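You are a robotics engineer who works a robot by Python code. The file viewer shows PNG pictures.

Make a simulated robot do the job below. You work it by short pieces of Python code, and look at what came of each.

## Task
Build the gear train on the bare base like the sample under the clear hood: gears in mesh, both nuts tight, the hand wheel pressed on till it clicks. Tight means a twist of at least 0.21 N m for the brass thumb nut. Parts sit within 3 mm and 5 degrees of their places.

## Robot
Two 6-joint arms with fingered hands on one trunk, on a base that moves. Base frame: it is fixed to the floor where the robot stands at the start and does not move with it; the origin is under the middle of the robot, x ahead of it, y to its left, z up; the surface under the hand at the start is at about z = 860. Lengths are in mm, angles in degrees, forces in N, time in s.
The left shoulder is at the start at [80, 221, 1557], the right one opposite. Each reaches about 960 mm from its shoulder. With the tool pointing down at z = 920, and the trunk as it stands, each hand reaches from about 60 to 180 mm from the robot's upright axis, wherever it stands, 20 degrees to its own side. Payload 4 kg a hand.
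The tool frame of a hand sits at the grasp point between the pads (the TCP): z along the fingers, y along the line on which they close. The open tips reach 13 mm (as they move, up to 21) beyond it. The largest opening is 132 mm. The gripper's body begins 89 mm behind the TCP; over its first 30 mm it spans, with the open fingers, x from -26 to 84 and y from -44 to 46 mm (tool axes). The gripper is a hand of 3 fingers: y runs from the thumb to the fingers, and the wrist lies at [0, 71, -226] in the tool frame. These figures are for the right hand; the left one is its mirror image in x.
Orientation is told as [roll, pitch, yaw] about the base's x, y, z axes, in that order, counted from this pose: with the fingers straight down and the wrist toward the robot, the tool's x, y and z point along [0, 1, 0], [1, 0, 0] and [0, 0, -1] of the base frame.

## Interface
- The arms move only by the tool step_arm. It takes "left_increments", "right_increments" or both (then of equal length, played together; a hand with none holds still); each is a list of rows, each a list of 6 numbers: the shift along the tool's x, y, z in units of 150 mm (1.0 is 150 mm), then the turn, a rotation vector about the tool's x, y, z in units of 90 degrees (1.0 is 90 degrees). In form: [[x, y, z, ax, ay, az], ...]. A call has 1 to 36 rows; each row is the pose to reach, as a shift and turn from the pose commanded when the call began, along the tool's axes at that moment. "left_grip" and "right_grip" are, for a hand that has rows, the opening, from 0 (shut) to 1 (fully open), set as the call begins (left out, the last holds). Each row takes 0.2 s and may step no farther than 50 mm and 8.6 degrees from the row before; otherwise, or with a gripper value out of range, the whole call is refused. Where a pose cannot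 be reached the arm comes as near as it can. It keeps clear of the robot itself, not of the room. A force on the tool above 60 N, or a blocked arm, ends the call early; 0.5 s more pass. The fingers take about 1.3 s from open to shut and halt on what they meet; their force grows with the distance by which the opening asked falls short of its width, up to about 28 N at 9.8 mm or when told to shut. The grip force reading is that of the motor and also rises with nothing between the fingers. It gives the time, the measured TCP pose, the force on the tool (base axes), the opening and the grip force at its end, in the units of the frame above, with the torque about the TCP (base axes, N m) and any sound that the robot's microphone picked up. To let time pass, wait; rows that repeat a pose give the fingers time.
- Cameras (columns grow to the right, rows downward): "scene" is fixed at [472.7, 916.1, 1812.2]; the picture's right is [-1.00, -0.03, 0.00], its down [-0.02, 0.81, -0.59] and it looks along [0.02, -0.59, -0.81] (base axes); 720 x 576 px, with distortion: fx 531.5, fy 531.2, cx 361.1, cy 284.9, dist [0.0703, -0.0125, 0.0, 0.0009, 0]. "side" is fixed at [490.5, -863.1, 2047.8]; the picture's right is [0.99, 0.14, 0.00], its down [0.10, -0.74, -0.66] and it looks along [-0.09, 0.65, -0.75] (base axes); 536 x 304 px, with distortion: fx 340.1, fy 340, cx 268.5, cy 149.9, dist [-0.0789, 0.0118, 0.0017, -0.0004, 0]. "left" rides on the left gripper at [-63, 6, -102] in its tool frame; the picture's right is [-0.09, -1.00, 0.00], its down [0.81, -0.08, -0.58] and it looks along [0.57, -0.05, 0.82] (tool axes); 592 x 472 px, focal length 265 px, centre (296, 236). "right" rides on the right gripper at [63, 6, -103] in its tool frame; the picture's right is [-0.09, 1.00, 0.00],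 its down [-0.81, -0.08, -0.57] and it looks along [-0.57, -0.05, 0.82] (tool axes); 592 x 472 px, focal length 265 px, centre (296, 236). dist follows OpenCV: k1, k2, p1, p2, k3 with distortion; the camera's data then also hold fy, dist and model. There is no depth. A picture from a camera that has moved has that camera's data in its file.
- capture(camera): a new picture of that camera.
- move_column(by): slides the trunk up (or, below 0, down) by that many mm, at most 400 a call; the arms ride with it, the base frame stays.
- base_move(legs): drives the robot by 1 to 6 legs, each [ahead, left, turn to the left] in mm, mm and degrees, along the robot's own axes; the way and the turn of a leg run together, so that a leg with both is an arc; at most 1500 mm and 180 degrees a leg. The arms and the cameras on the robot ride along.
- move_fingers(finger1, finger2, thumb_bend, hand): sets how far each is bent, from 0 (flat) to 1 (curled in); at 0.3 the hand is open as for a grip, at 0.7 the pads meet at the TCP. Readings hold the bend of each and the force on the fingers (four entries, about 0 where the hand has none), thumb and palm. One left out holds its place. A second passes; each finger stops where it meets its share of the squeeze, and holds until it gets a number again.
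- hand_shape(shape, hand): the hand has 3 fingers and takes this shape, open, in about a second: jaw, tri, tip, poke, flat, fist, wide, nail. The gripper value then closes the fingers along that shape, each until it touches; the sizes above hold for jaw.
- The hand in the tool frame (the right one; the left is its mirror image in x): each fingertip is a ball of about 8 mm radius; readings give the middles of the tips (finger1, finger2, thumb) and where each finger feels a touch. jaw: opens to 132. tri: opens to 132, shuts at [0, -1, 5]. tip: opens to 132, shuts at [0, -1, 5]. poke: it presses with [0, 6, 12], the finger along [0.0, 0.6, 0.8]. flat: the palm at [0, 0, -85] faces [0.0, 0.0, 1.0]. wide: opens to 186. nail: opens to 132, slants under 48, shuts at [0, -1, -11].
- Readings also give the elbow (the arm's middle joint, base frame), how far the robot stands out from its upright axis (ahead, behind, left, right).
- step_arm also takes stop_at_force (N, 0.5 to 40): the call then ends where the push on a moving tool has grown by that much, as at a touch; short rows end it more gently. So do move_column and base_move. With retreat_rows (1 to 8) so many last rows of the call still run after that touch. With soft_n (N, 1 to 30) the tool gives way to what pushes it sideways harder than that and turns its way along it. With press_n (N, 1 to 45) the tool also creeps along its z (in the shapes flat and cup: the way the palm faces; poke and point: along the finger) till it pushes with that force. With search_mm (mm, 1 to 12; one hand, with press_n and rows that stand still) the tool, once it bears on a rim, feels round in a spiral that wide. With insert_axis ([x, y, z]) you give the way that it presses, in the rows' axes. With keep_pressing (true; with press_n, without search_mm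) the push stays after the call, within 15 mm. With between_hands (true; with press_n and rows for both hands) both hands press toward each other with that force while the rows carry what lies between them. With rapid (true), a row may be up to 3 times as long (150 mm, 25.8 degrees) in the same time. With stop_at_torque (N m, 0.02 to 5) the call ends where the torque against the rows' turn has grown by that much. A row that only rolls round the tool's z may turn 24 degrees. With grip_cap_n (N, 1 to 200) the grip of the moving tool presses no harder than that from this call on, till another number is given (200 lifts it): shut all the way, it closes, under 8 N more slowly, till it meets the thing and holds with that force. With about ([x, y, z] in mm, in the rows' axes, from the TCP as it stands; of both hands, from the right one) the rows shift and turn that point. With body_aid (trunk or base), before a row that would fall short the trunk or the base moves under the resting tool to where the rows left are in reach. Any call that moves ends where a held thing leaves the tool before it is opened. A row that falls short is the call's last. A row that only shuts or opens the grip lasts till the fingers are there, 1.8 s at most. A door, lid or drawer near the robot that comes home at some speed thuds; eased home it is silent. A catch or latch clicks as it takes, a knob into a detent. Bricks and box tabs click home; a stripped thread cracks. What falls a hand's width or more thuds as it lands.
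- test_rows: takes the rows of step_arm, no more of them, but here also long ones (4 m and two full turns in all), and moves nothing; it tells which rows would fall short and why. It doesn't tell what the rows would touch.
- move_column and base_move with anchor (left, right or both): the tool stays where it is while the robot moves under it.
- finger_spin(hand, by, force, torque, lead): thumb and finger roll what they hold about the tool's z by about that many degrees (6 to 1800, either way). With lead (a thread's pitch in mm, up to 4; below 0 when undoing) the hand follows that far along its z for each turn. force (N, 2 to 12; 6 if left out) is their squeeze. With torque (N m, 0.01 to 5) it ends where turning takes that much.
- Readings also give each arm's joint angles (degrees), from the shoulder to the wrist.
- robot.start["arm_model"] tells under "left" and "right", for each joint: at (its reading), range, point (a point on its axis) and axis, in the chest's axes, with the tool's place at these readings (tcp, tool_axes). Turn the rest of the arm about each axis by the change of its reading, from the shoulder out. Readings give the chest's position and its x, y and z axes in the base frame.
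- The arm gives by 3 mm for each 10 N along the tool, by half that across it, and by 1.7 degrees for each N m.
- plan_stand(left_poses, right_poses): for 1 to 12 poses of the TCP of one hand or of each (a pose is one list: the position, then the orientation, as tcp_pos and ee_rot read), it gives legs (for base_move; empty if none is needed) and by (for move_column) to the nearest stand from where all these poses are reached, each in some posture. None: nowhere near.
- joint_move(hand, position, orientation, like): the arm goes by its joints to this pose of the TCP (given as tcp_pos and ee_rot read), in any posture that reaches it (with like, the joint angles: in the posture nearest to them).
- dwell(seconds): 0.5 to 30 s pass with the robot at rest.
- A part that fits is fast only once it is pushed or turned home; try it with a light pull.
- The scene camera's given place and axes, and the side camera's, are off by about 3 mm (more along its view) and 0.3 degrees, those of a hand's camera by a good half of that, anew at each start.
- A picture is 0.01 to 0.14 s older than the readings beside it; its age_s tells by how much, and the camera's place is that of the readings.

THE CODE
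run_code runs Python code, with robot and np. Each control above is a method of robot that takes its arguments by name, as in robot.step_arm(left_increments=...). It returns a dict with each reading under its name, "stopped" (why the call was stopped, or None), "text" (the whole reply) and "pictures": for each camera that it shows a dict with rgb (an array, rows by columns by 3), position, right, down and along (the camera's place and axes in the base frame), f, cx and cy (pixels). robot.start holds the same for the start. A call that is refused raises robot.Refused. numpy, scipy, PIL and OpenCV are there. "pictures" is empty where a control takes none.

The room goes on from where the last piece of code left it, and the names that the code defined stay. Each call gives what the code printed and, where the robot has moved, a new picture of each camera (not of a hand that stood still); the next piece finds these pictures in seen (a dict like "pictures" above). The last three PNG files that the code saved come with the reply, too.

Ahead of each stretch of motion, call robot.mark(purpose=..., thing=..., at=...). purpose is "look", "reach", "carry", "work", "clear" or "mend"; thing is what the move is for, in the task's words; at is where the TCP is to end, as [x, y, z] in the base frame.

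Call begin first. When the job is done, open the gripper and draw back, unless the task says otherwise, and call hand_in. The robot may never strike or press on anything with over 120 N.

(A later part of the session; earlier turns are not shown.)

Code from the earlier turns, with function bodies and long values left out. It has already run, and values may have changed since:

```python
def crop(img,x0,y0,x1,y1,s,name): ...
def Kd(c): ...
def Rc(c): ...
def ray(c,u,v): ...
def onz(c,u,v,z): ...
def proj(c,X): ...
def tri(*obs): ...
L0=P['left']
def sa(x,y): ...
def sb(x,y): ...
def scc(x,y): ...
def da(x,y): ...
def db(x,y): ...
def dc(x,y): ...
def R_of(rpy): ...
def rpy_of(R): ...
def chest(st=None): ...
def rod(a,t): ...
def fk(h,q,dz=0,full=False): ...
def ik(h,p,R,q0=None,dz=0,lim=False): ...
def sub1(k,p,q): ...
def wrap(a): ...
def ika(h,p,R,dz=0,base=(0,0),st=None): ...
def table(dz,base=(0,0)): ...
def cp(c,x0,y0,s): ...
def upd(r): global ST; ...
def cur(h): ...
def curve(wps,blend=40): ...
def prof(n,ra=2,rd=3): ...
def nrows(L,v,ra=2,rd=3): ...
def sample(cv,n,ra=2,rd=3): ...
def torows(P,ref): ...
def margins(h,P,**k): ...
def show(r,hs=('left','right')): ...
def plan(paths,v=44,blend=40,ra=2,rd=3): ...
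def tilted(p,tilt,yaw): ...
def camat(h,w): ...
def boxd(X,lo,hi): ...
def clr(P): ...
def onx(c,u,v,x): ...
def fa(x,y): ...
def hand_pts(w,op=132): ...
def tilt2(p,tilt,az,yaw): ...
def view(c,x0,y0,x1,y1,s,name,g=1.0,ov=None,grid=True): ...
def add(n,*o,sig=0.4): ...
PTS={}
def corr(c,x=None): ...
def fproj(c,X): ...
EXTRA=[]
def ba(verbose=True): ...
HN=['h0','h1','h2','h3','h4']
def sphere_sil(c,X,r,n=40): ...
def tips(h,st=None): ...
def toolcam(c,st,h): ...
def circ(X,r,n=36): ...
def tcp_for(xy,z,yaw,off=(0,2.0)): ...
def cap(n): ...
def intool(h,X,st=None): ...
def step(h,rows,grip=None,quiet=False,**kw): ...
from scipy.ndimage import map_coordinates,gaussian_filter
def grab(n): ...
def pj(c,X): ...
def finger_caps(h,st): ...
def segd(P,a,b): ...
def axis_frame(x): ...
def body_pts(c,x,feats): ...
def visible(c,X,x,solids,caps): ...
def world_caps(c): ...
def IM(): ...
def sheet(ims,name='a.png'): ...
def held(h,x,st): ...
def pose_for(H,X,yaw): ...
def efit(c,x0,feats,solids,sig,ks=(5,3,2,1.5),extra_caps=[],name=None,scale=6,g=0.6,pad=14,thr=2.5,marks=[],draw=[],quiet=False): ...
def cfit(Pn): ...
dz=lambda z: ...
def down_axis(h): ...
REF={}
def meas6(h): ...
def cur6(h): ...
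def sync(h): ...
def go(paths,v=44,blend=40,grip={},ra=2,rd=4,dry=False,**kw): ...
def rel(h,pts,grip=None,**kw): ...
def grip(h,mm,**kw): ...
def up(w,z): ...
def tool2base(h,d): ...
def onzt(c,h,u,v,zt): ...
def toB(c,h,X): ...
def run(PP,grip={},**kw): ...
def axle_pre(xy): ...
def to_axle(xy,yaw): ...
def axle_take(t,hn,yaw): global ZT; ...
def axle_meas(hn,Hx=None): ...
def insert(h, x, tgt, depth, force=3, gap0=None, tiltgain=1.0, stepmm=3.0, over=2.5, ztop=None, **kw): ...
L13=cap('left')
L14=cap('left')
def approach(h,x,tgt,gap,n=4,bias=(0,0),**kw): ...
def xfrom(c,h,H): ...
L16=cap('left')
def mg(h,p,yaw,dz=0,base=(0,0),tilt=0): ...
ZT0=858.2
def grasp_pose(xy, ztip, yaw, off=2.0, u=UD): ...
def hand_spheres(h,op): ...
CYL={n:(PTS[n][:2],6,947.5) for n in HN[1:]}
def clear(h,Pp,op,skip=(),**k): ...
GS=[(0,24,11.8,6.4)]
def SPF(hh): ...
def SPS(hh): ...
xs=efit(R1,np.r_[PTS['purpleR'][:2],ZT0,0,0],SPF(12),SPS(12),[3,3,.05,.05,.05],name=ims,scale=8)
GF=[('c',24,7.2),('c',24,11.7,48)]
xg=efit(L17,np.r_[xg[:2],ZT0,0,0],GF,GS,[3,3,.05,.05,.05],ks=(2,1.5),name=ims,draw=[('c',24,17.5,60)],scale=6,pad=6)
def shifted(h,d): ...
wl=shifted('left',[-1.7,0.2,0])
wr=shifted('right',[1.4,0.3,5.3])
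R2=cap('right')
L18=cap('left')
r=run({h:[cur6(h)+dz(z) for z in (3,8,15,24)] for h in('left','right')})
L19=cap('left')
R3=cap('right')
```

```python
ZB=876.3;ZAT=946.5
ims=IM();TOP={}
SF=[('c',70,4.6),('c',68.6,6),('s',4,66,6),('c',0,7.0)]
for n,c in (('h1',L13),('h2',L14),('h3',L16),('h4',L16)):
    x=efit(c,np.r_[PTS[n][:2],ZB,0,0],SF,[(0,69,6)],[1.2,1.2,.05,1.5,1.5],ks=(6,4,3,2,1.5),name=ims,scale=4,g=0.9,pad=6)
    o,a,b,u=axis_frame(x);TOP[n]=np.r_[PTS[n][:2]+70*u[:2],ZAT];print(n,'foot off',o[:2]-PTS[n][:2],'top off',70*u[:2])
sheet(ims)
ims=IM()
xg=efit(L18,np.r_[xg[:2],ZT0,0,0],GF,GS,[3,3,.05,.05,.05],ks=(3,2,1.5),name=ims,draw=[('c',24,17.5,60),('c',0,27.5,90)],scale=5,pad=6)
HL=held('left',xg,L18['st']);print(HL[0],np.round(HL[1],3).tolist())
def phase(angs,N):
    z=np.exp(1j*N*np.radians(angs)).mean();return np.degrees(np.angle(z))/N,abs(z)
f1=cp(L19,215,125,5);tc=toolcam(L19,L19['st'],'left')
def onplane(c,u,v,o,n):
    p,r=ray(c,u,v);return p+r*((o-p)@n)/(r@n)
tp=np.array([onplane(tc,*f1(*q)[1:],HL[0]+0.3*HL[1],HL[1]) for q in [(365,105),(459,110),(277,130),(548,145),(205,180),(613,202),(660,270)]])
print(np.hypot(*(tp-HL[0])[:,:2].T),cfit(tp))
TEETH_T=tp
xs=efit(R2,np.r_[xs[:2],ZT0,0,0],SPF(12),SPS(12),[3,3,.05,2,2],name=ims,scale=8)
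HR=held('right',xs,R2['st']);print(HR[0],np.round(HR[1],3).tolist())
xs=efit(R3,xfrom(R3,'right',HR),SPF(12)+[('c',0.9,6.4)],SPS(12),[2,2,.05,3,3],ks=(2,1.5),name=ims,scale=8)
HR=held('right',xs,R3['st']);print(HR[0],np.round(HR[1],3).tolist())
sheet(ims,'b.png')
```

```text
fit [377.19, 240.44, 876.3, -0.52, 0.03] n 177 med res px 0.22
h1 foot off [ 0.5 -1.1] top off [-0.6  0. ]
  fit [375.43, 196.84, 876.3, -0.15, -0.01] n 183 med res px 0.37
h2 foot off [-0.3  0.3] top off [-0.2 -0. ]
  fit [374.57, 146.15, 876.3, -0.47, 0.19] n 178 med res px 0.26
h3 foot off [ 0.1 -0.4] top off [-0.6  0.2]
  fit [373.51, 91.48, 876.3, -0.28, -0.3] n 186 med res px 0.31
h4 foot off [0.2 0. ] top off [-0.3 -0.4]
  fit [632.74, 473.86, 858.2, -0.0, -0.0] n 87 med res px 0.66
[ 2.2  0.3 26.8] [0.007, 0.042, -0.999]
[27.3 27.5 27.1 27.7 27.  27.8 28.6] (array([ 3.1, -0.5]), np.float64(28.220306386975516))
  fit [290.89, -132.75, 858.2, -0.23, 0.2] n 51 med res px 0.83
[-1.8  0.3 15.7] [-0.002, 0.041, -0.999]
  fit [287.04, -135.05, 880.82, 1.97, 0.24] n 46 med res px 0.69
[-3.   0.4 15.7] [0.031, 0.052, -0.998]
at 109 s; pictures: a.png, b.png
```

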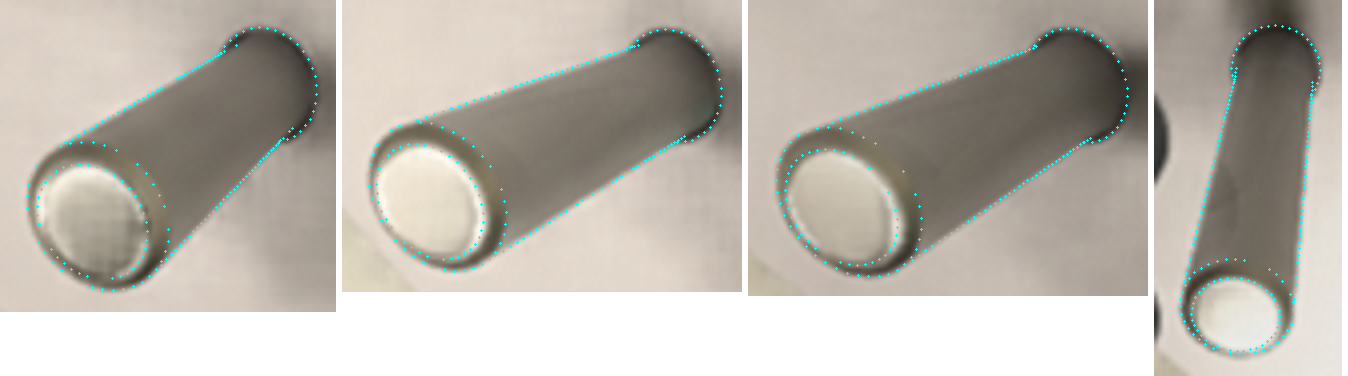

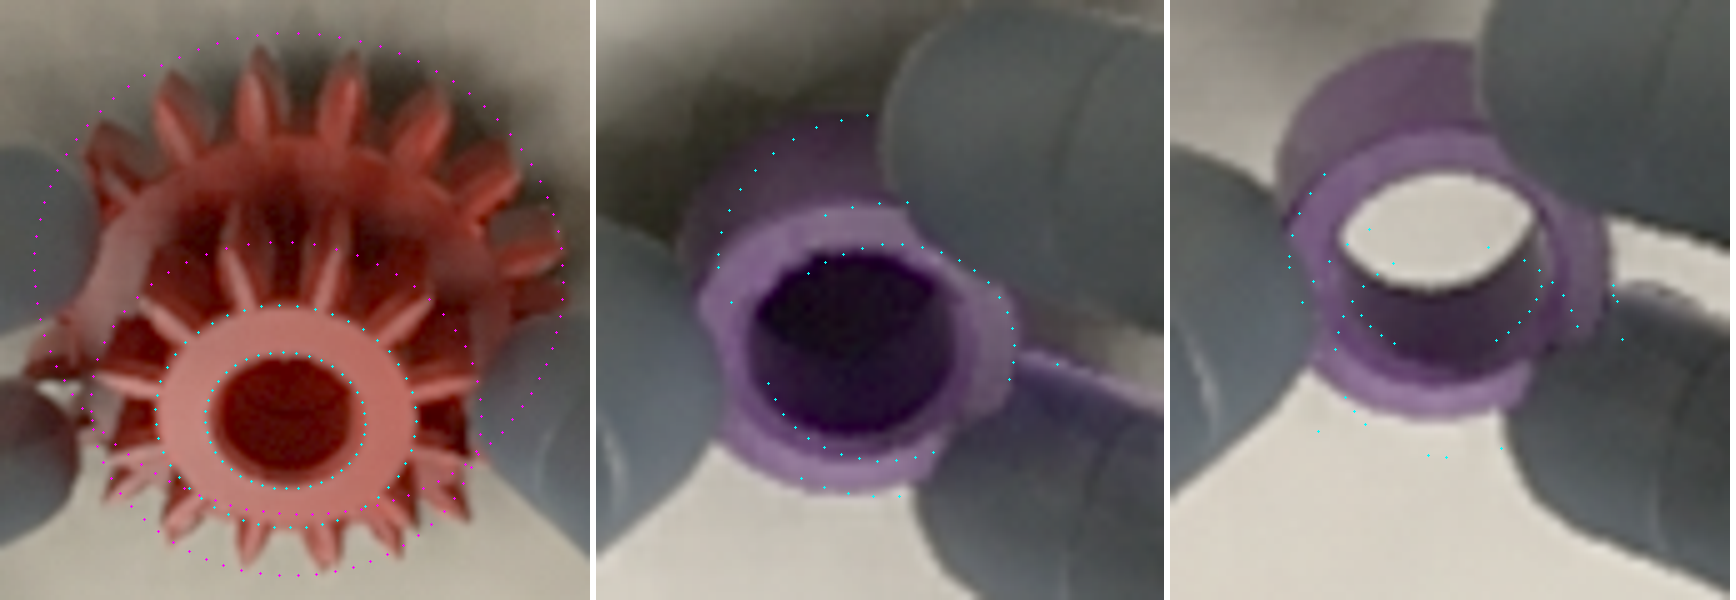

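```python
def coarse(c,x0,feats,solids,rng=5,st=0.5,extra_caps=[],use_caps=True):
    cc=corr(c);img=gaussian_filter(255*(c['rgb']/255.)**0.7,(0.7,0.7,0));gy,gx=np.gradient(img,axis=(0,1));x0=np.array(x0,float)
    caps=[(p,q,r-1.5) for p,q,r in world_caps(c)]+list(extra_caps)
    X,Tg=body_pts(cc,x0,feats);ok=visible(cc,X,x0,solids,caps);X=X[ok];Tg=Tg[ok]
    p=pj(cc,X);t=pj(cc,X+0.1*Tg)-p;t/=np.linalg.norm(t,axis=1)[:,None];n=np.c_[-t[:,1],t[:,0]];best=(-1,None)
    for dx in np.arange(-rng,rng+.01,st):
        for dy in np.arange(-rng,rng+.01,st):
            p=pj(cc,X+[dx,dy,0]);G=np.stack([map_coordinates(gx[...,j],[p[:,1],p[:,0]],order=1)*n[:,0]+map_coordinates(gy[...,j],[p[:,1],p[:,0]],order=1)*n[:,1] for j in range(3)],-1)
            s=np.sqrt(np.linalg.norm(G,axis=1)).mean()
            if s>best[0]: best=(s,x0+[dx,dy,0,0,0])
    return best[1]
_fc=finger_caps
def finger_caps(h,st): return [(p,q,r-1.0 if r<10 else r) for p,q,r in _fc(h,st)]
def cfit2(c,x0,feats,solids,sig,rng=5,ks=(2,1.5,1.2),**k):
    x=coarse(c,x0,feats,solids,rng,extra_caps=k.get('extra_caps',[]));x[3:]=x0[3:];return efit(c,x,feats,solids,sig,ks=ks,**k)
ims=IM()
xs=cfit2(R2,np.r_[291.3,-134,ZT0,0,0],SPF(12),SPS(12),[3,3,.05,2,2],name=ims,scale=8)
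HR=held('right',xs,R2['st']);print(HR[0],np.round(HR[1],3).tolist())
xs=cfit2(R3,xfrom(R3,'right',HR),SPF(12)+[('c',0.9,6.4),('c',11.1,6.4)],SPS(12),[2,2,.05,3,3],rng=1.5,name=ims,scale=8)
HR=held('right',xs,R3['st']);print(HR[0],np.round(HR[1],3).tolist())
GF=[('c',24,7.1),('c',24,11.45,48),('c',23,6.2)]
xg=cfit2(L18,np.r_[xg[:2],ZT0,0,0],GF,GS,[3,3,.05,.05,.05],rng=2,name=ims,draw=[('c',24,17.3,60),('c',0,27.3,90)],scale=5,pad=6)
HL=held('left',xg,L18['st']);print(HL[0],np.round(HL[1],3).tolist())
sheet(ims,'b.png')
```

```text
fit [290.98, -130.31, 858.2, -1.41, -0.23] n 71 med res px 0.22
[-1.3 -2.  15.6] [-0.023, 0.045, -0.999]
  fit [289.49, -131.48, 880.8, 0.26, -0.13] n 70 med res px 0.58
[ 0.1 -2.6 15.6] [0.001, 0.054, -0.999]
  fit [632.82, 474.08, 858.2, -0.0, -0.0] n 123 med res px 0.32
[ 2.   0.2 26.7] [0.007, 0.042, -0.999]
at 109 s; pictures: b.png
```

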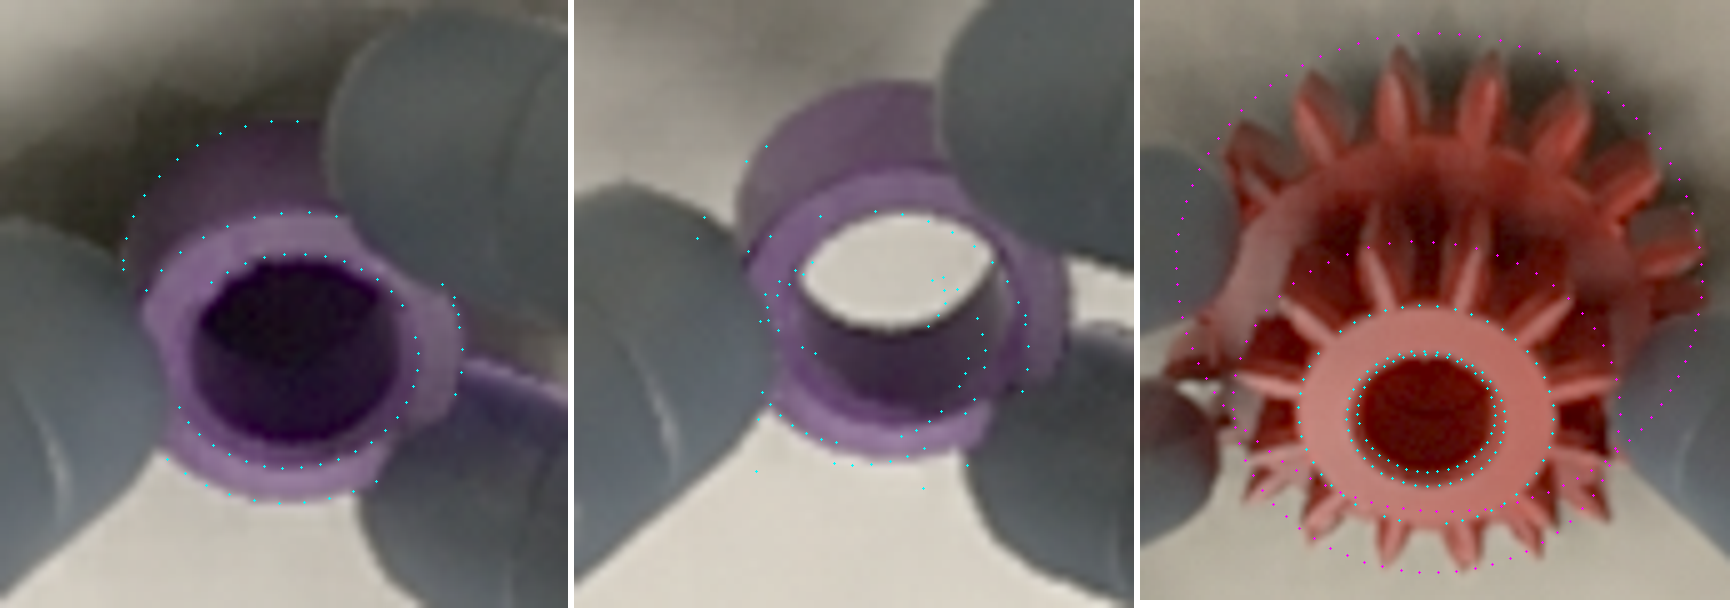

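```python
EXTRA.append(lambda Q,c:np.array([Q['red'][2]-884.2,Q['purpleR'][2]-872.2])/0.35)
ba(False)
for n in HN+['studR top','studL top','purpleR','greenR','yellow','nutR','nutL','grey','red','orange','purpleL','pillar top','pillar2 top','ax0 top','bridge h0','bridge h6']: print(n,PTS[n])
ZT0=860.1;ZB=PTS['h0'][2];ZAT=ZB+70
ims=IM()
xs=cfit2(R2,np.r_[291.3,-131,ZT0,0,0],SPF(12),SPS(12),[3,3,.05,.3,.3],name=ims,scale=8)
HR=held('right',xs,R2['st']);print(HR[0],np.round(HR[1],3).tolist())
xg=cfit2(L18,np.r_[xg[:2],ZT0,0,0],GF,GS,[3,3,.05,.05,.05],rng=2,name=ims,draw=[('c',24,17.3,60),('c',0,27.3,90)],scale=5,pad=6)
HL=held('left',xg,L18['st']);print(HL[0],np.round(HL[1],3).tolist())
sheet(ims,'b.png')
for n,c in (('h1',L13),('h2',L14),('h3',L16),('h4',L16)):
    x=efit(c,np.r_[PTS[n][:2],ZB,0,0],SF,[(0,69,6)],[1.2,1.2,.05,1.5,1.5],ks=(6,4,3,2,1.5))
    o,a,b,u=axis_frame(x);TOP[n]=np.r_[PTS[n][:2]+70*u[:2],ZAT];print(n,'foot off',o[:2]-PTS[n][:2],'top off',70*u[:2])
view(corr(L0),80,140,500,280,3,'a.png',0.6,[sphere_sil(corr(L0),X,8,60) for X in tips('left',robot.start)])
```

```text
scene [-0.27, 1.04, -7.71, 0.42, 0.03, -0.05] [2.11, 2.02, 1.99, 0.1, 0.11, 0.1]
side [0.21, -0.83, 1.3, -0.09, 0.01, 0.1] [2.67, 2.7, 3.51, 0.1, 0.1, 0.16]
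left [0.76, 0.22, 1.97, 0.14, -0.18, 0.11] [0.48, 0.47, 0.49, 0.08, 0.09, 0.08]
right [-1.41, 1.58, -1.98, 0.08, 0.05, 0.08] [1.06, 1.0, 1.08, 0.13, 0.16, 0.14]
  res studR top scene [ 0.5 -1.5]
cost 38.467104301315146 365
h0 [378.  281.7 878.5]
h1 [376.8 241.7 878.5]
h2 [375.9 196.7 878.5]
h3 [374.7 146.7 878.5]
h4 [373.5  91.6 878.5]
studR top [371.6  30.4 964.2]
studL top [378.7 336.3 964.2]
purpleR [ 292.1 -133.7  872.1]
greenR [375.2 -80.  884.2]
yellow [ 621.9 -120.4  884.2]
nutR [ 548.7 -207.9  875.3]
nutL [287.4 510.6 875.3]
grey [484.2 159.8 896.1]
red [633.2 473.4 884.2]
orange [382.2 636.2 884.1]
purpleL [619.2 590.8 872. ]
pillar top [343.4 416.  920.5]
pillar2 top [533.7 366.4 920.6]
ax0 top [542.2 490.5 949. ]
bridge h0 [ 425.1 -351.9  869.4]
bridge h6 [431.6 -48.2 869.4]
  fit [290.97, -130.16, 860.1, -0.08, -0.02] n 69 med res px 0.28
[-1.3 -2.1 13.7] [0.0, 0.045, -0.999]
  fit [632.84, 474.05, 860.1, -0.0, -0.0] n 123 med res px 0.31
[ 2.   0.3 24.8] [0.007, 0.042, -0.999]
  fit [377.32, 240.48, 878.48, -0.49, 0.03] n 176 med res px 0.23
h1 foot off [ 0.5 -1.2] top off [-0.6  0. ]
  fit [375.65, 196.74, 878.48, -0.1, -0.03] n 182 med res px 0.39
h2 foot off [-0.2  0. ] top off [-0.1 -0. ]
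  fit [374.65, 146.16, 878.48, -0.43, 0.17] n 179 med res px 0.28
h3 foot off [-0.  -0.5] top off [-0.5  0.2]
  fit [373.61, 91.52, 878.48, -0.25, -0.28] n 186 med res px 0.32
h4 foot off [ 0.1 -0.1] top off [-0.3 -0.3]
at 109 s; pictures: b.png, a.png
```

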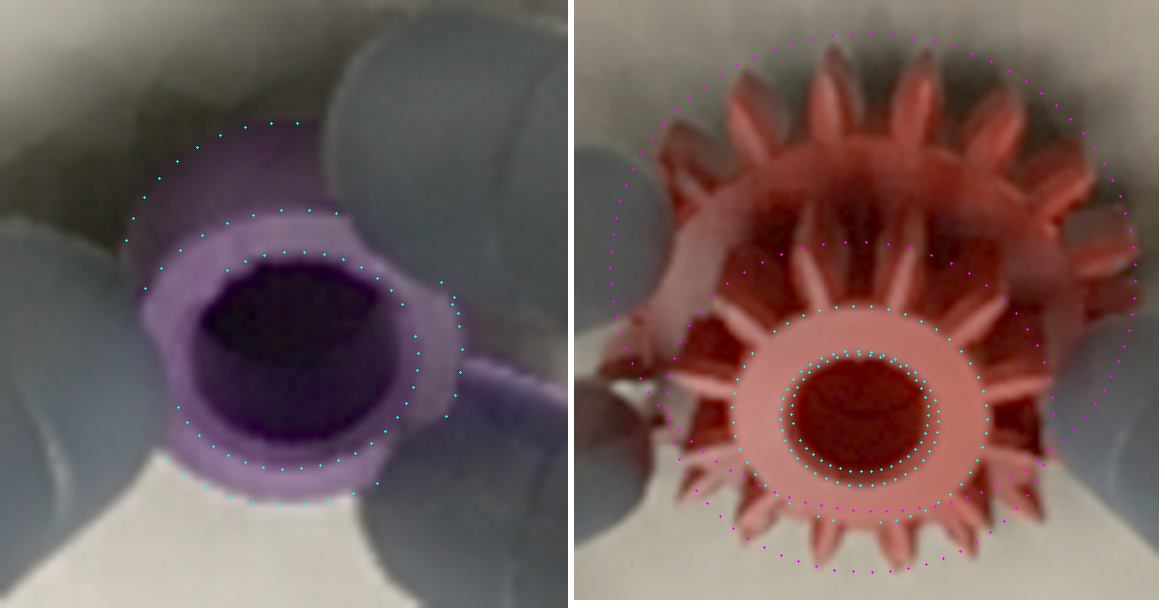

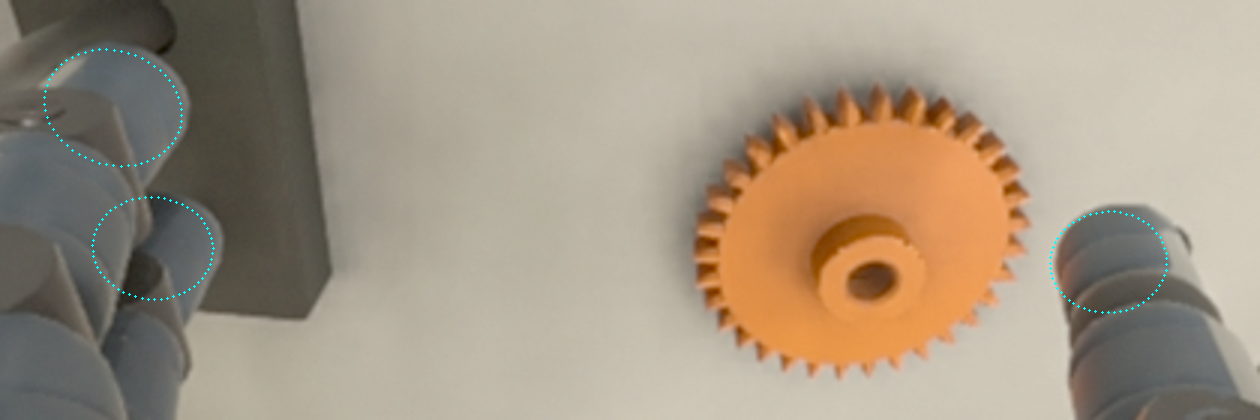

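```python
CYL.update({n:(PTS[n][:2],6,ZAT) for n in HN[1:]});CYL['h0']=(PTS['h0'][:2],9,966)
for yaw in (145,152,160):
    gf=pose_for(HL,np.r_[PTS['h1'][:2],ZB],yaw);REF_=REF['left'].copy();REF['left']=gf+dz(80);print(yaw,margins('left',[gf,gf+dz(80)]));clear('left',[gf+dz(z) for z in(60,40,20,0)],46,skip=['h1']);REF['left']=REF_
g=pose_for(HL,TOP['h1']+[0,0,9],152);w0=cur6('left')
path={'left':[up(w0,960)+[-25,0,0,0,0,0],[500,420,1003,0,-2.4,158],up(g,1005),g]}
PP=go(path,blend=[40,80,18],v=40,rd=5,dry=True);clear('left',PP['left'],35)
```

```text
145 [41, 27]
left clearance {'h0': 5.0}
152 [39, 26]
left clearance {'h0': 9.1}
160 [29, 24]
left clearance {'h0': 13.7}
left 14 margins [25, 36, 43, 42, 37, 35, 34, 34, 31, 28, 25, 24, 25, 26]
left clearance {'h0': 11.8}
at 109 s; pictures: none, as the robot has not moved
```

```python
g=pose_for(HL,TOP['h1']+[0,0,9],155)
path={'left':[up(w0,960)+[-25,0,0,0,0,0],[500,420,1003,0,-2.4,159],up(g,1005),g]}
robot.mark(purpose='carry',thing='red gear',at=g[:3].tolist())
r=go(path,blend=[40,80,18],v=38,rd=5)
L20=cap('left');f1=view(L20,170,30,390,270,5,'a.png',0.7)
```

```text
t 112.7 stopped: None | sound: None
left [379.6, 241.3, 982.1] [0.5, -2.4, 155.1] F [-0.3, -0.1, -0.4] T [-0.03, 0.0, 0.0] w 34.5 g 20.0 ff [8.7, 8.6, 0.0, 0.0, 17.9, 0.0]
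  err [ 1.3 -1.8 -0.2  0.1  0.   0.1] tips [[-11.6, 25.2, 6.5], [11.4, 27.2, 6.2], [-0.5, -26.3, 4.0]] meanF None
at 113 s; pictures: scene, left, side, a.png
```

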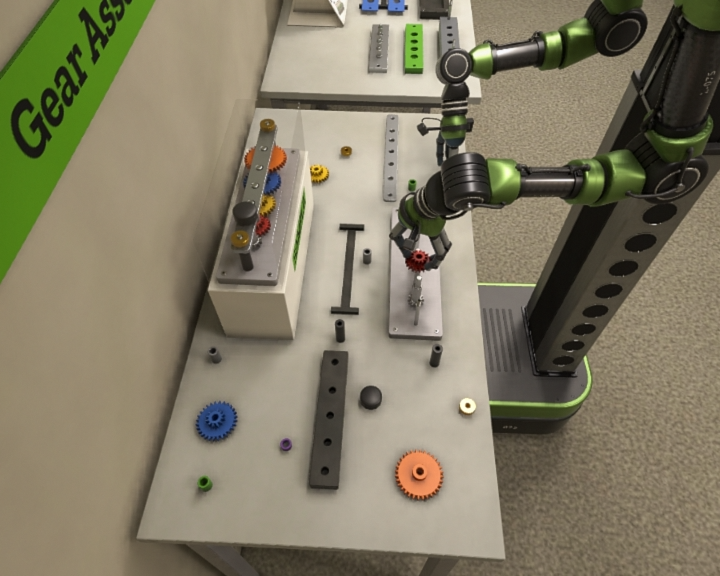

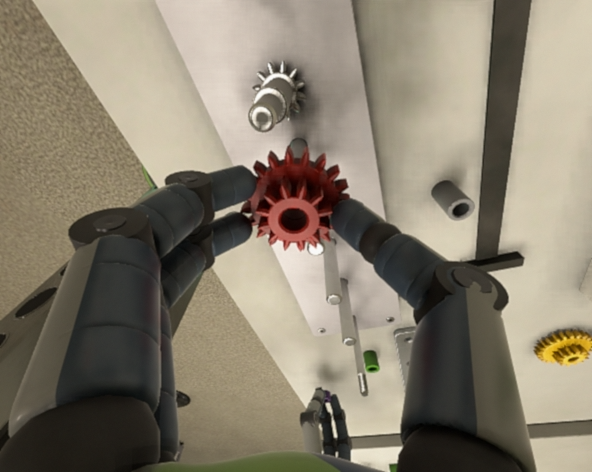

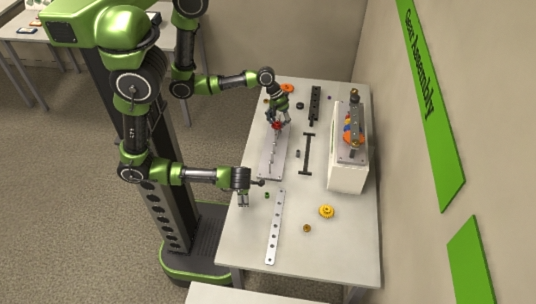

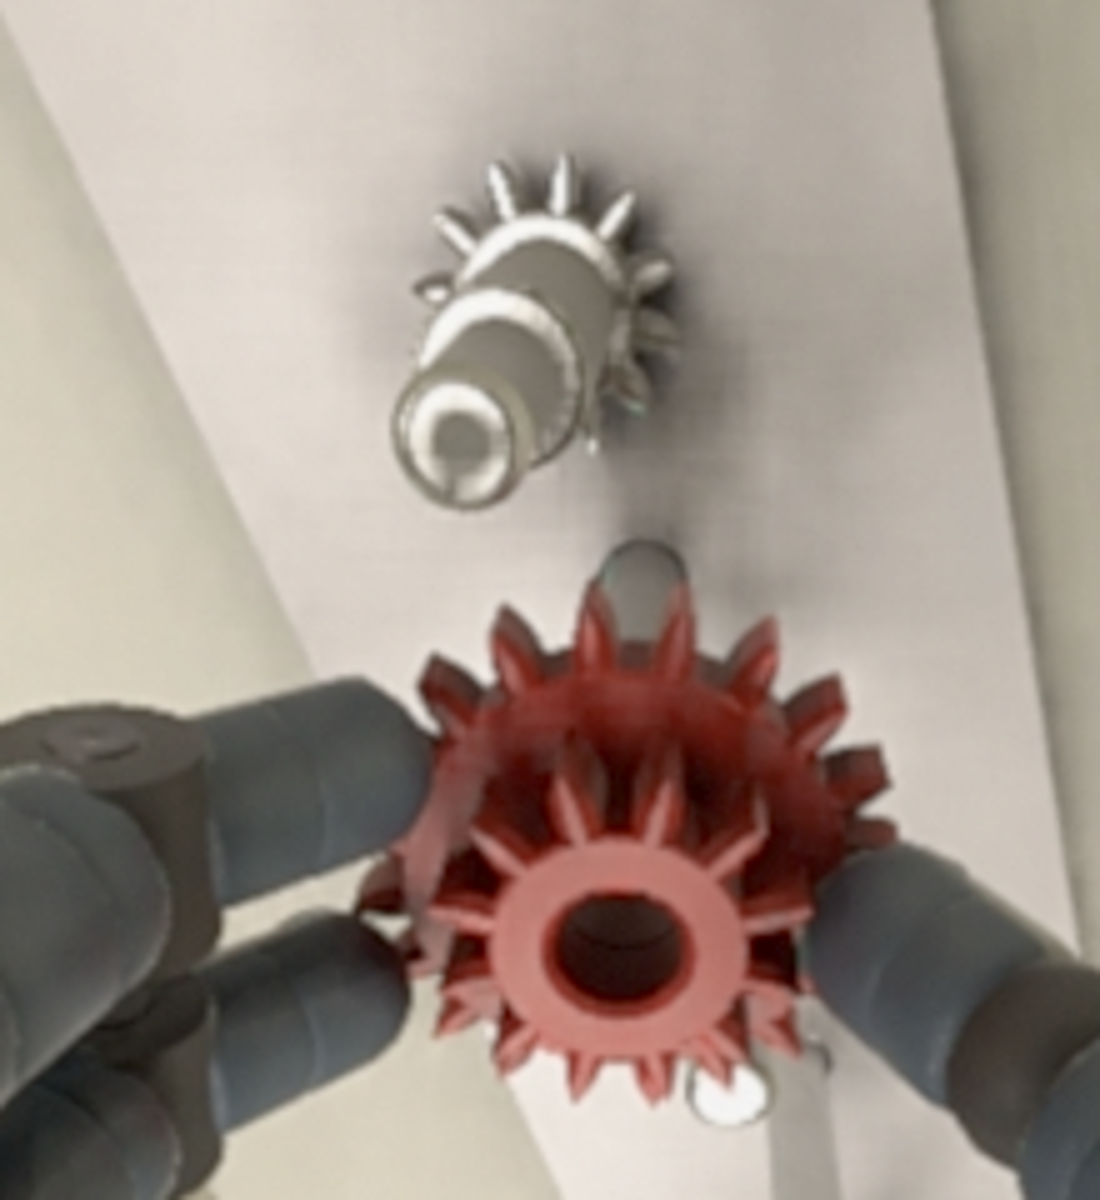

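```python
cc=corr(L20);x=xfrom(L20,'left',HL);print('gear',x)
foot=onz(cc,*f1(642,586)[1:],ZB);print('a1 foot',foot,PTS['h1'],'a2 top',onz(cc,*f1(731,1092)[1:],ZAT),TOP['h2'],'drive top',onz(cc,*f1(457,441)[1:],ZB+87.5),PTS['h0'])
tp=np.array([onz(cc,*f1(*q)[1:],ZB+12) for q in [(563,152),(495,163),(436,215),(633,193),(668,265),(414,290),(591,452),(640,410)]]);cen,rr=cfit(tp);print(cen,rr)
def ang(Pn,c): d=np.atleast_2d(Pn)[:,:2]-np.array(c)[:2];return np.degrees(np.arctan2(d[:,1],d[:,0]))
pa=phase(ang(tp,cen),12);print(pa)
tg=np.array([onz(cc,*f1(*q)[1:],x[2]+.3) for q in [(505,602),(597,578),(688,580),(772,615),(838,675),(435,653),(880,748)]]);pb=phase(ang(tg,x),20);print(pb,np.hypot(*(tg-x[:3])[:,:2].T),ang(tg,x))
def mesh_turn(pa,Na,ca,pb,Nb,cb):
    phi=ang(cb,ca)[0];a=(pa-phi)*Na/360;b=(pb-phi-180)*Nb/360;d=(0.5-a-b+0.5)%1-0.5;return d*360/Nb
print('turn',mesh_turn(pa[0],12,PTS['h0'],pb[0],20,PTS['h1']))
```

```text
gear [377.5 239.9 957.3   0.    0.1]
a1 foot [377.2 242.7 878.5] [376.8 241.7 878.5] a2 top [376.4 198.  948.5] [375.8 196.7 948.5] drive top [378.2 282.7 966. ] [378.  281.7 878.5]
[378.3 282.8] 17.060241594275
(np.float64(0.11946762302110636), np.float64(0.961276221101279))
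(np.float64(4.720615476385423), np.float64(0.9867376124997134)) [27.3 27.3 27.7 27.6 27.4 27.1 27.5] [ 95.2  76.2  58.6  40.9  22.5 113.5   4.1]
turn 1.5159888250738431
at 113 s; pictures: none, as the robot has not moved
```

```python
TOP['h0']=np.r_[PTS['h0'][:2]+[-0.2,0],ZB+87.5]
def loc(c,names,occ=[],ims=None,rng=3):
    out=[]
    for n in names:
        try:
            if n.endswith('f'): X=np.r_[PTS[n[:-1]][:2],ZB];F=[('c',0,7.0,50)];So=[(0.4,70,6.3)]
            elif n.startswith('stud'): X=PTS[n+' top'];F=[('c',0,3.3),('s',-40,-22,3.9)];So=[(-80,-0.5,3.9)]
            else: X=TOP[n];F=[('c',0,4.6),('c',-1.4,6),('s',-12,-3,6)];So=[(-20,-1.2,6)]
            x=cfit2(c,np.r_[X,0,0],F,So,[3,3,.02,.02,.02],rng=rng,extra_caps=occ,name=ims,scale=5,pad=6,g=0.9,quiet=True);out.append(x[:2]-X[:2]);print('  ',n,np.round(out[-1],2).tolist())
        except Exception as e: print('  ',n,'failed',e)
    return np.median(out,axis=0)
def occ_of(x,r,h0,h1):
    o,a,b,u=axis_frame(x);t=np.linspace(0,2*np.pi,10,endpoint=False);rr=max(r-6,0)
    return [(o+h0*u+rr*(np.cos(k)*a+np.sin(k)*b),o+h1*u+rr*(np.cos(k)*a+np.sin(k)*b),6.5) for k in t]+[(o+h0*u,o+h1*u,min(rr,10)+.1)]
w0=cur6('left');d=np.array([-0.8,2.5,-5,0,0,1.5])
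r=run({'left':[w0+d*k for k in (0.4,0.75,0.95,1)]})
L21=cap('left');x=xfrom(L21,'left',HL);ims=IM()
off=loc(L21,['h1f','h0','h3','h4'],occ_of(x,22,5,12),ims);sheet(ims)
print('gear true',x[:2]-off,x[2:],'target',TOP['h1'])
```

```text
t 113.7 stopped: None | sound: None
left [378.2, 243.9, 976.7] [0.3, -2.6, 156.7] F [0.0, -0.2, -0.9] T [-0.05, 0.0, 0.0] w 34.5 g 19.9 ff [8.7, 8.6, 0.0, 0.0, 17.9, 0.0]
  err [ 0.2 -1.  -0.5 -0.1 -0.2  0.2] tips [[-11.6, 25.2, 6.5], [11.4, 27.2, 6.2], [-0.5, -26.3, 4.0]] meanF None
   h1f [0.55, 0.99]
   h0 [0.6, 0.73]
   h3 [0.95, 1.39]
   h4 [1.91, 0.59]
gear true [375.3 241.7] [951.9   0.1  -0.2] target [376.2 241.7 948.5]
at 114 s; pictures: scene, left, side, a.png
```

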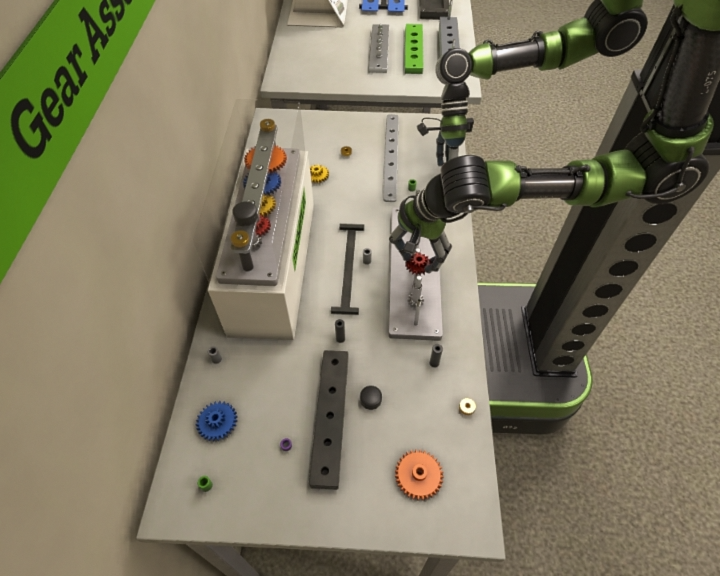

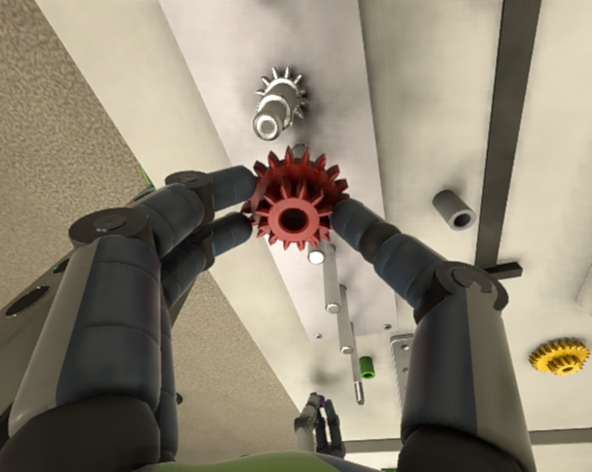

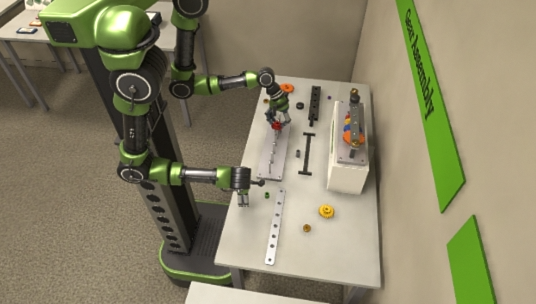

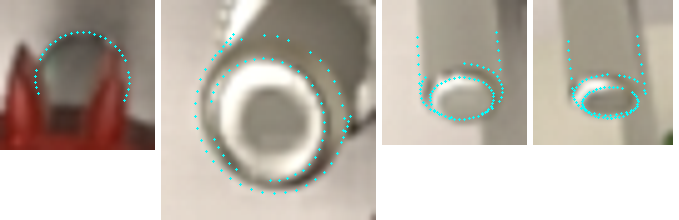

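```python
def slide(h,d,total,force=5,slow=(),v=5,**kw):
    zs=[];z=0
    while z<total-0.01:
        s=v
        if z<7 or z>total-7 or any(a-5<z<a+2 for a in slow): s=2.5
        z=min(z+s,total);zs.append(z)
    d=np.array(d,float);d=np.r_[d,np.zeros(6-len(d))]
    return rel(h,[d*min(1,(i+1)/1.5)+dz(-z) for i,z in enumerate(zs)],stop_at_force=force,**kw)
robot.mark(purpose='carry',thing='red gear',at=[379,244,903])
r=slide('left',[0.9,0,0],75.5,slow=(61.4,))
L22=cap('left');print(xfrom(L22,'left',HL));f1=view(L22,190,70,380,270,4,'a.png',0.7)
```

```text
t 118.4 stopped: stopped in row 20 (left hand): the force on the tool changed by as much as was asked; the commanded pose now lies on the row's line, as far along as the tool got | sound: None
left [379.7, 243.5, 903.4] [0.4, -2.7, 156.8] F [-2.0, -0.6, 1.3] T [0.02, 0.05, 0.0] w 34.5 g 19.8 ff [9.7, 9.0, 0.0, 0.0, 17.8, 0.1]
  err [ 0.7 -1.   1.9  0.  -0.2  0.2] tips [[-11.6, 25.2, 6.5], [11.4, 27.2, 6.2], [-0.1, -25.3, 4.1]] meanF None
[377.5 242.1 878.6   0.3  -0.1]
at 118 s; pictures: scene, left, side, a.png
```

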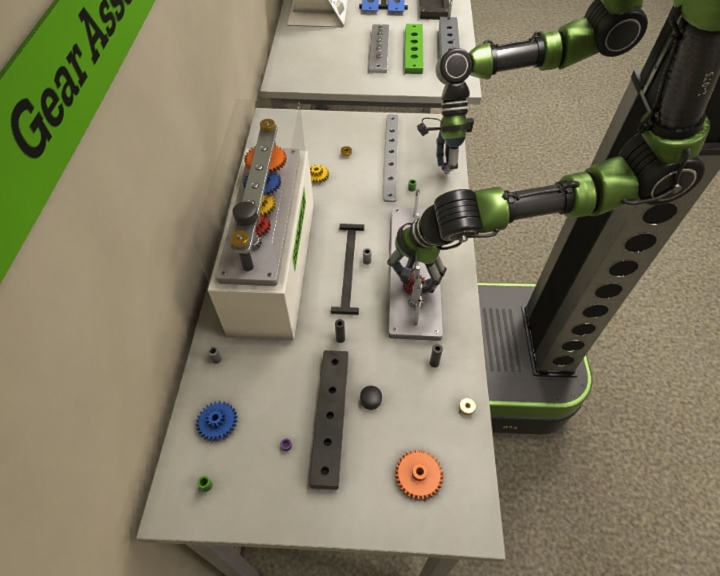

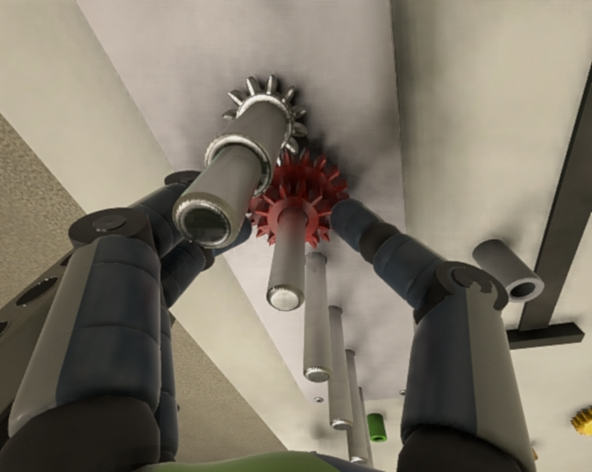

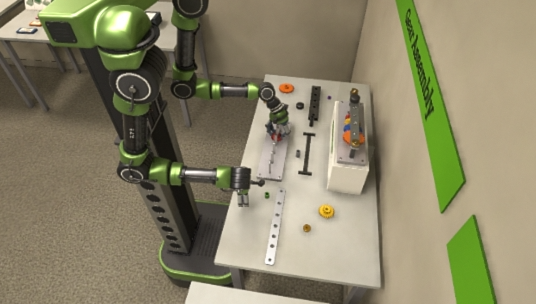

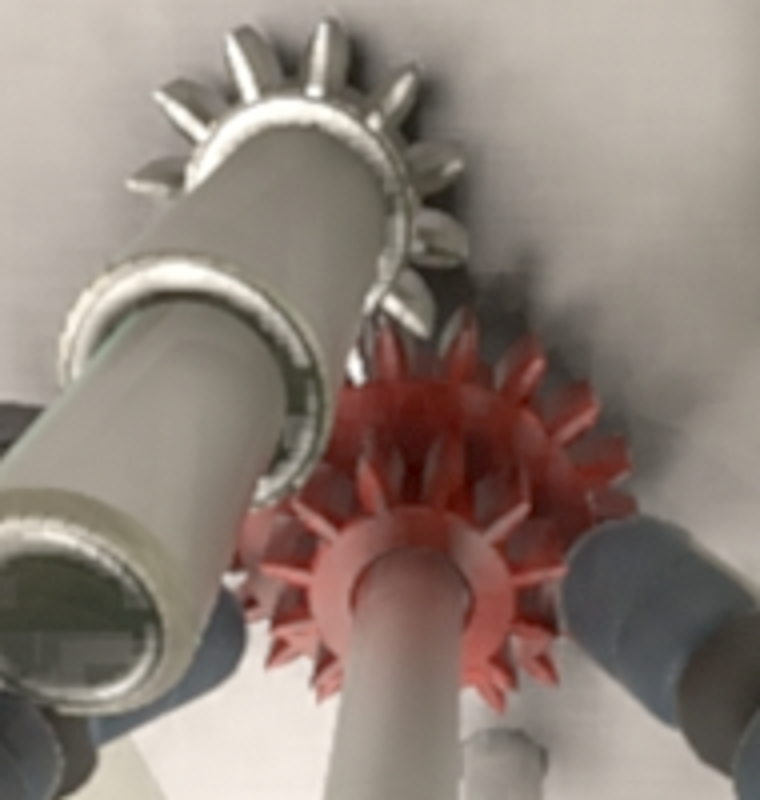

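```python
robot.mark(purpose='clear',thing='red gear',at=[380,243,990])
r=grip('left',46,quiet=True)
L23=cap('left')
UD=np.array([0,0.06,-1.]);UD/=np.linalg.norm(UD)
def between(PP,ops=(40,40)):
    d=[]
    for a,b in zip(PP['left'],PP['right']):
        A=hand_spheres('left',ops[0]);B=hand_spheres('right',ops[1]);Xa=a[:3]+A[:,:3]@R_of(a[3:]).T;Xb=b[:3]+B[:,:3]@R_of(b[3:]).T
        d.append((np.linalg.norm(Xa[:,None]-Xb[None],axis=-1)-A[:,3,None]-B[None,:,3]).min())
    print('between hands',int(min(d)))
wl=cur6('left');wr=cur6('right')
gl=grasp_pose(PTS['pillar top'],901,150,1.0);gr=pose_for(HR,TOP['h2']+[0,0,9],-42)
paths={'left':[up(wl,1003),up(gl,1003)+[0,-25,0,0,0,0],up(gl,945),gl],'right':[up(wr,990)+[0,20,0,0,0,0],[335,80,1000,0,-2.6,-55],up(gr,998),gr]}
PP=go(paths,blend=[22,40,20],v=38,rd=5,dry=True);clear('left',PP['left'],44,skip=['h1','pil1']);clear('right',PP['right'],14);between(PP)
```

```text
left 15 margins [33, 31, 29, 25, 23, 24, 25, 26, 25, 25, 27, 30, 32, 33, 34]
right 15 margins [26, 24, 20, 18, 19, 18, 18, 17, 17, 17, 17, 17, 19, 21, 21]
left clearance {'h0': 10.0}
right clearance {'h2': 12.8, 'h3': 24.3}
between hands 124
at 119 s; pictures: scene, left, side
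```

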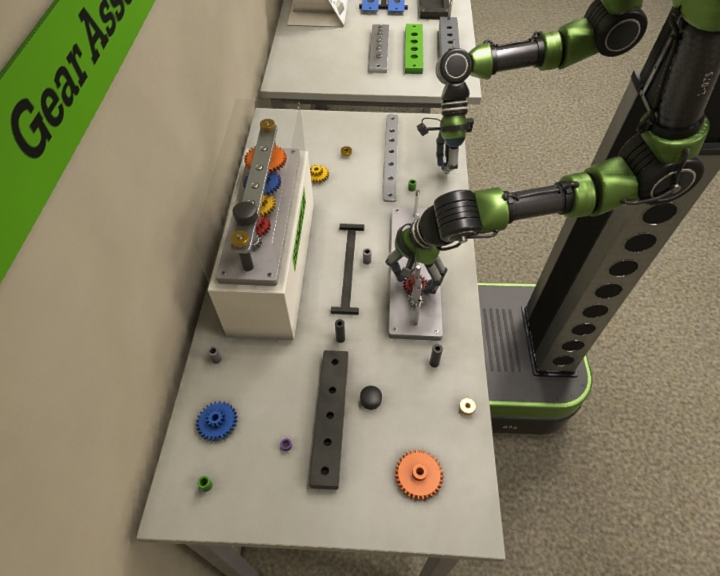

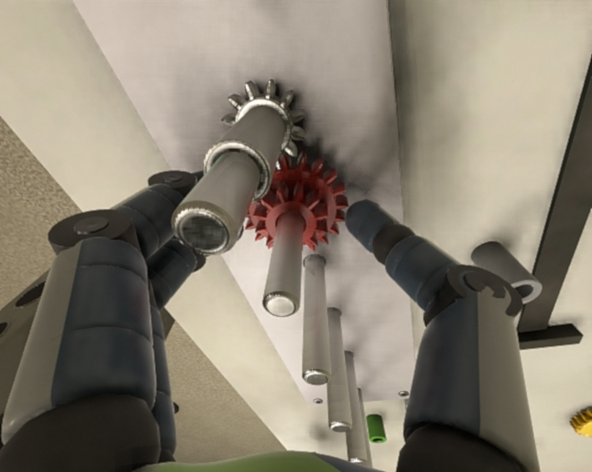

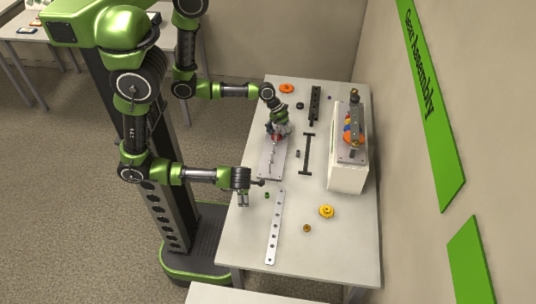

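```python
robot.mark(purpose='carry',thing='purple spacer',at=gr[:3].tolist())
r=go(paths,blend=[22,40,20],v=36,rd=5,grip={'left':40})
R4=cap('right');L24=cap('left')
f1=view(R4,170,40,420,340,4,'b.png',0.7)
```

```text
t 124.0 stopped: None | sound: None
left [343.8, 415.7, 906.3] [-0.4, -2.7, 149.9] F [-0.6, 0.4, 0.4] T [0.03, 0.0, 0.0] w 39.4 g 0.2 ff [0.1, 0.1, 0.1, 0.0, 0.0, 0.0]
right [376.5, 196.1, 968.9] [-0.2, -2.8, -41.8] F [0.0, 0.2, 0.6] T [0.01, -0.02, -0.01] w 12.3 g 10.3 ff [5.8, 4.0, 0.0, 0.0, 8.2, 0.0]
  err [-0.6  0.3  0.9 -0.4  0.2 -0.1] tips [[-12.7, 27.8, 4.9], [11.8, 28.6, 5.0], [-0.2, -28.9, 3.7]] meanF None
  err [-1.3 -0.6 -2.4 -0.2 -0.2  0.2] tips [[12.4, 10.1, 5.2], [-12.2, 11.2, 5.1], [-0.9, -16.2, 2.9]] meanF None
at 124 s; pictures: scene, right, left, side, b.png
```

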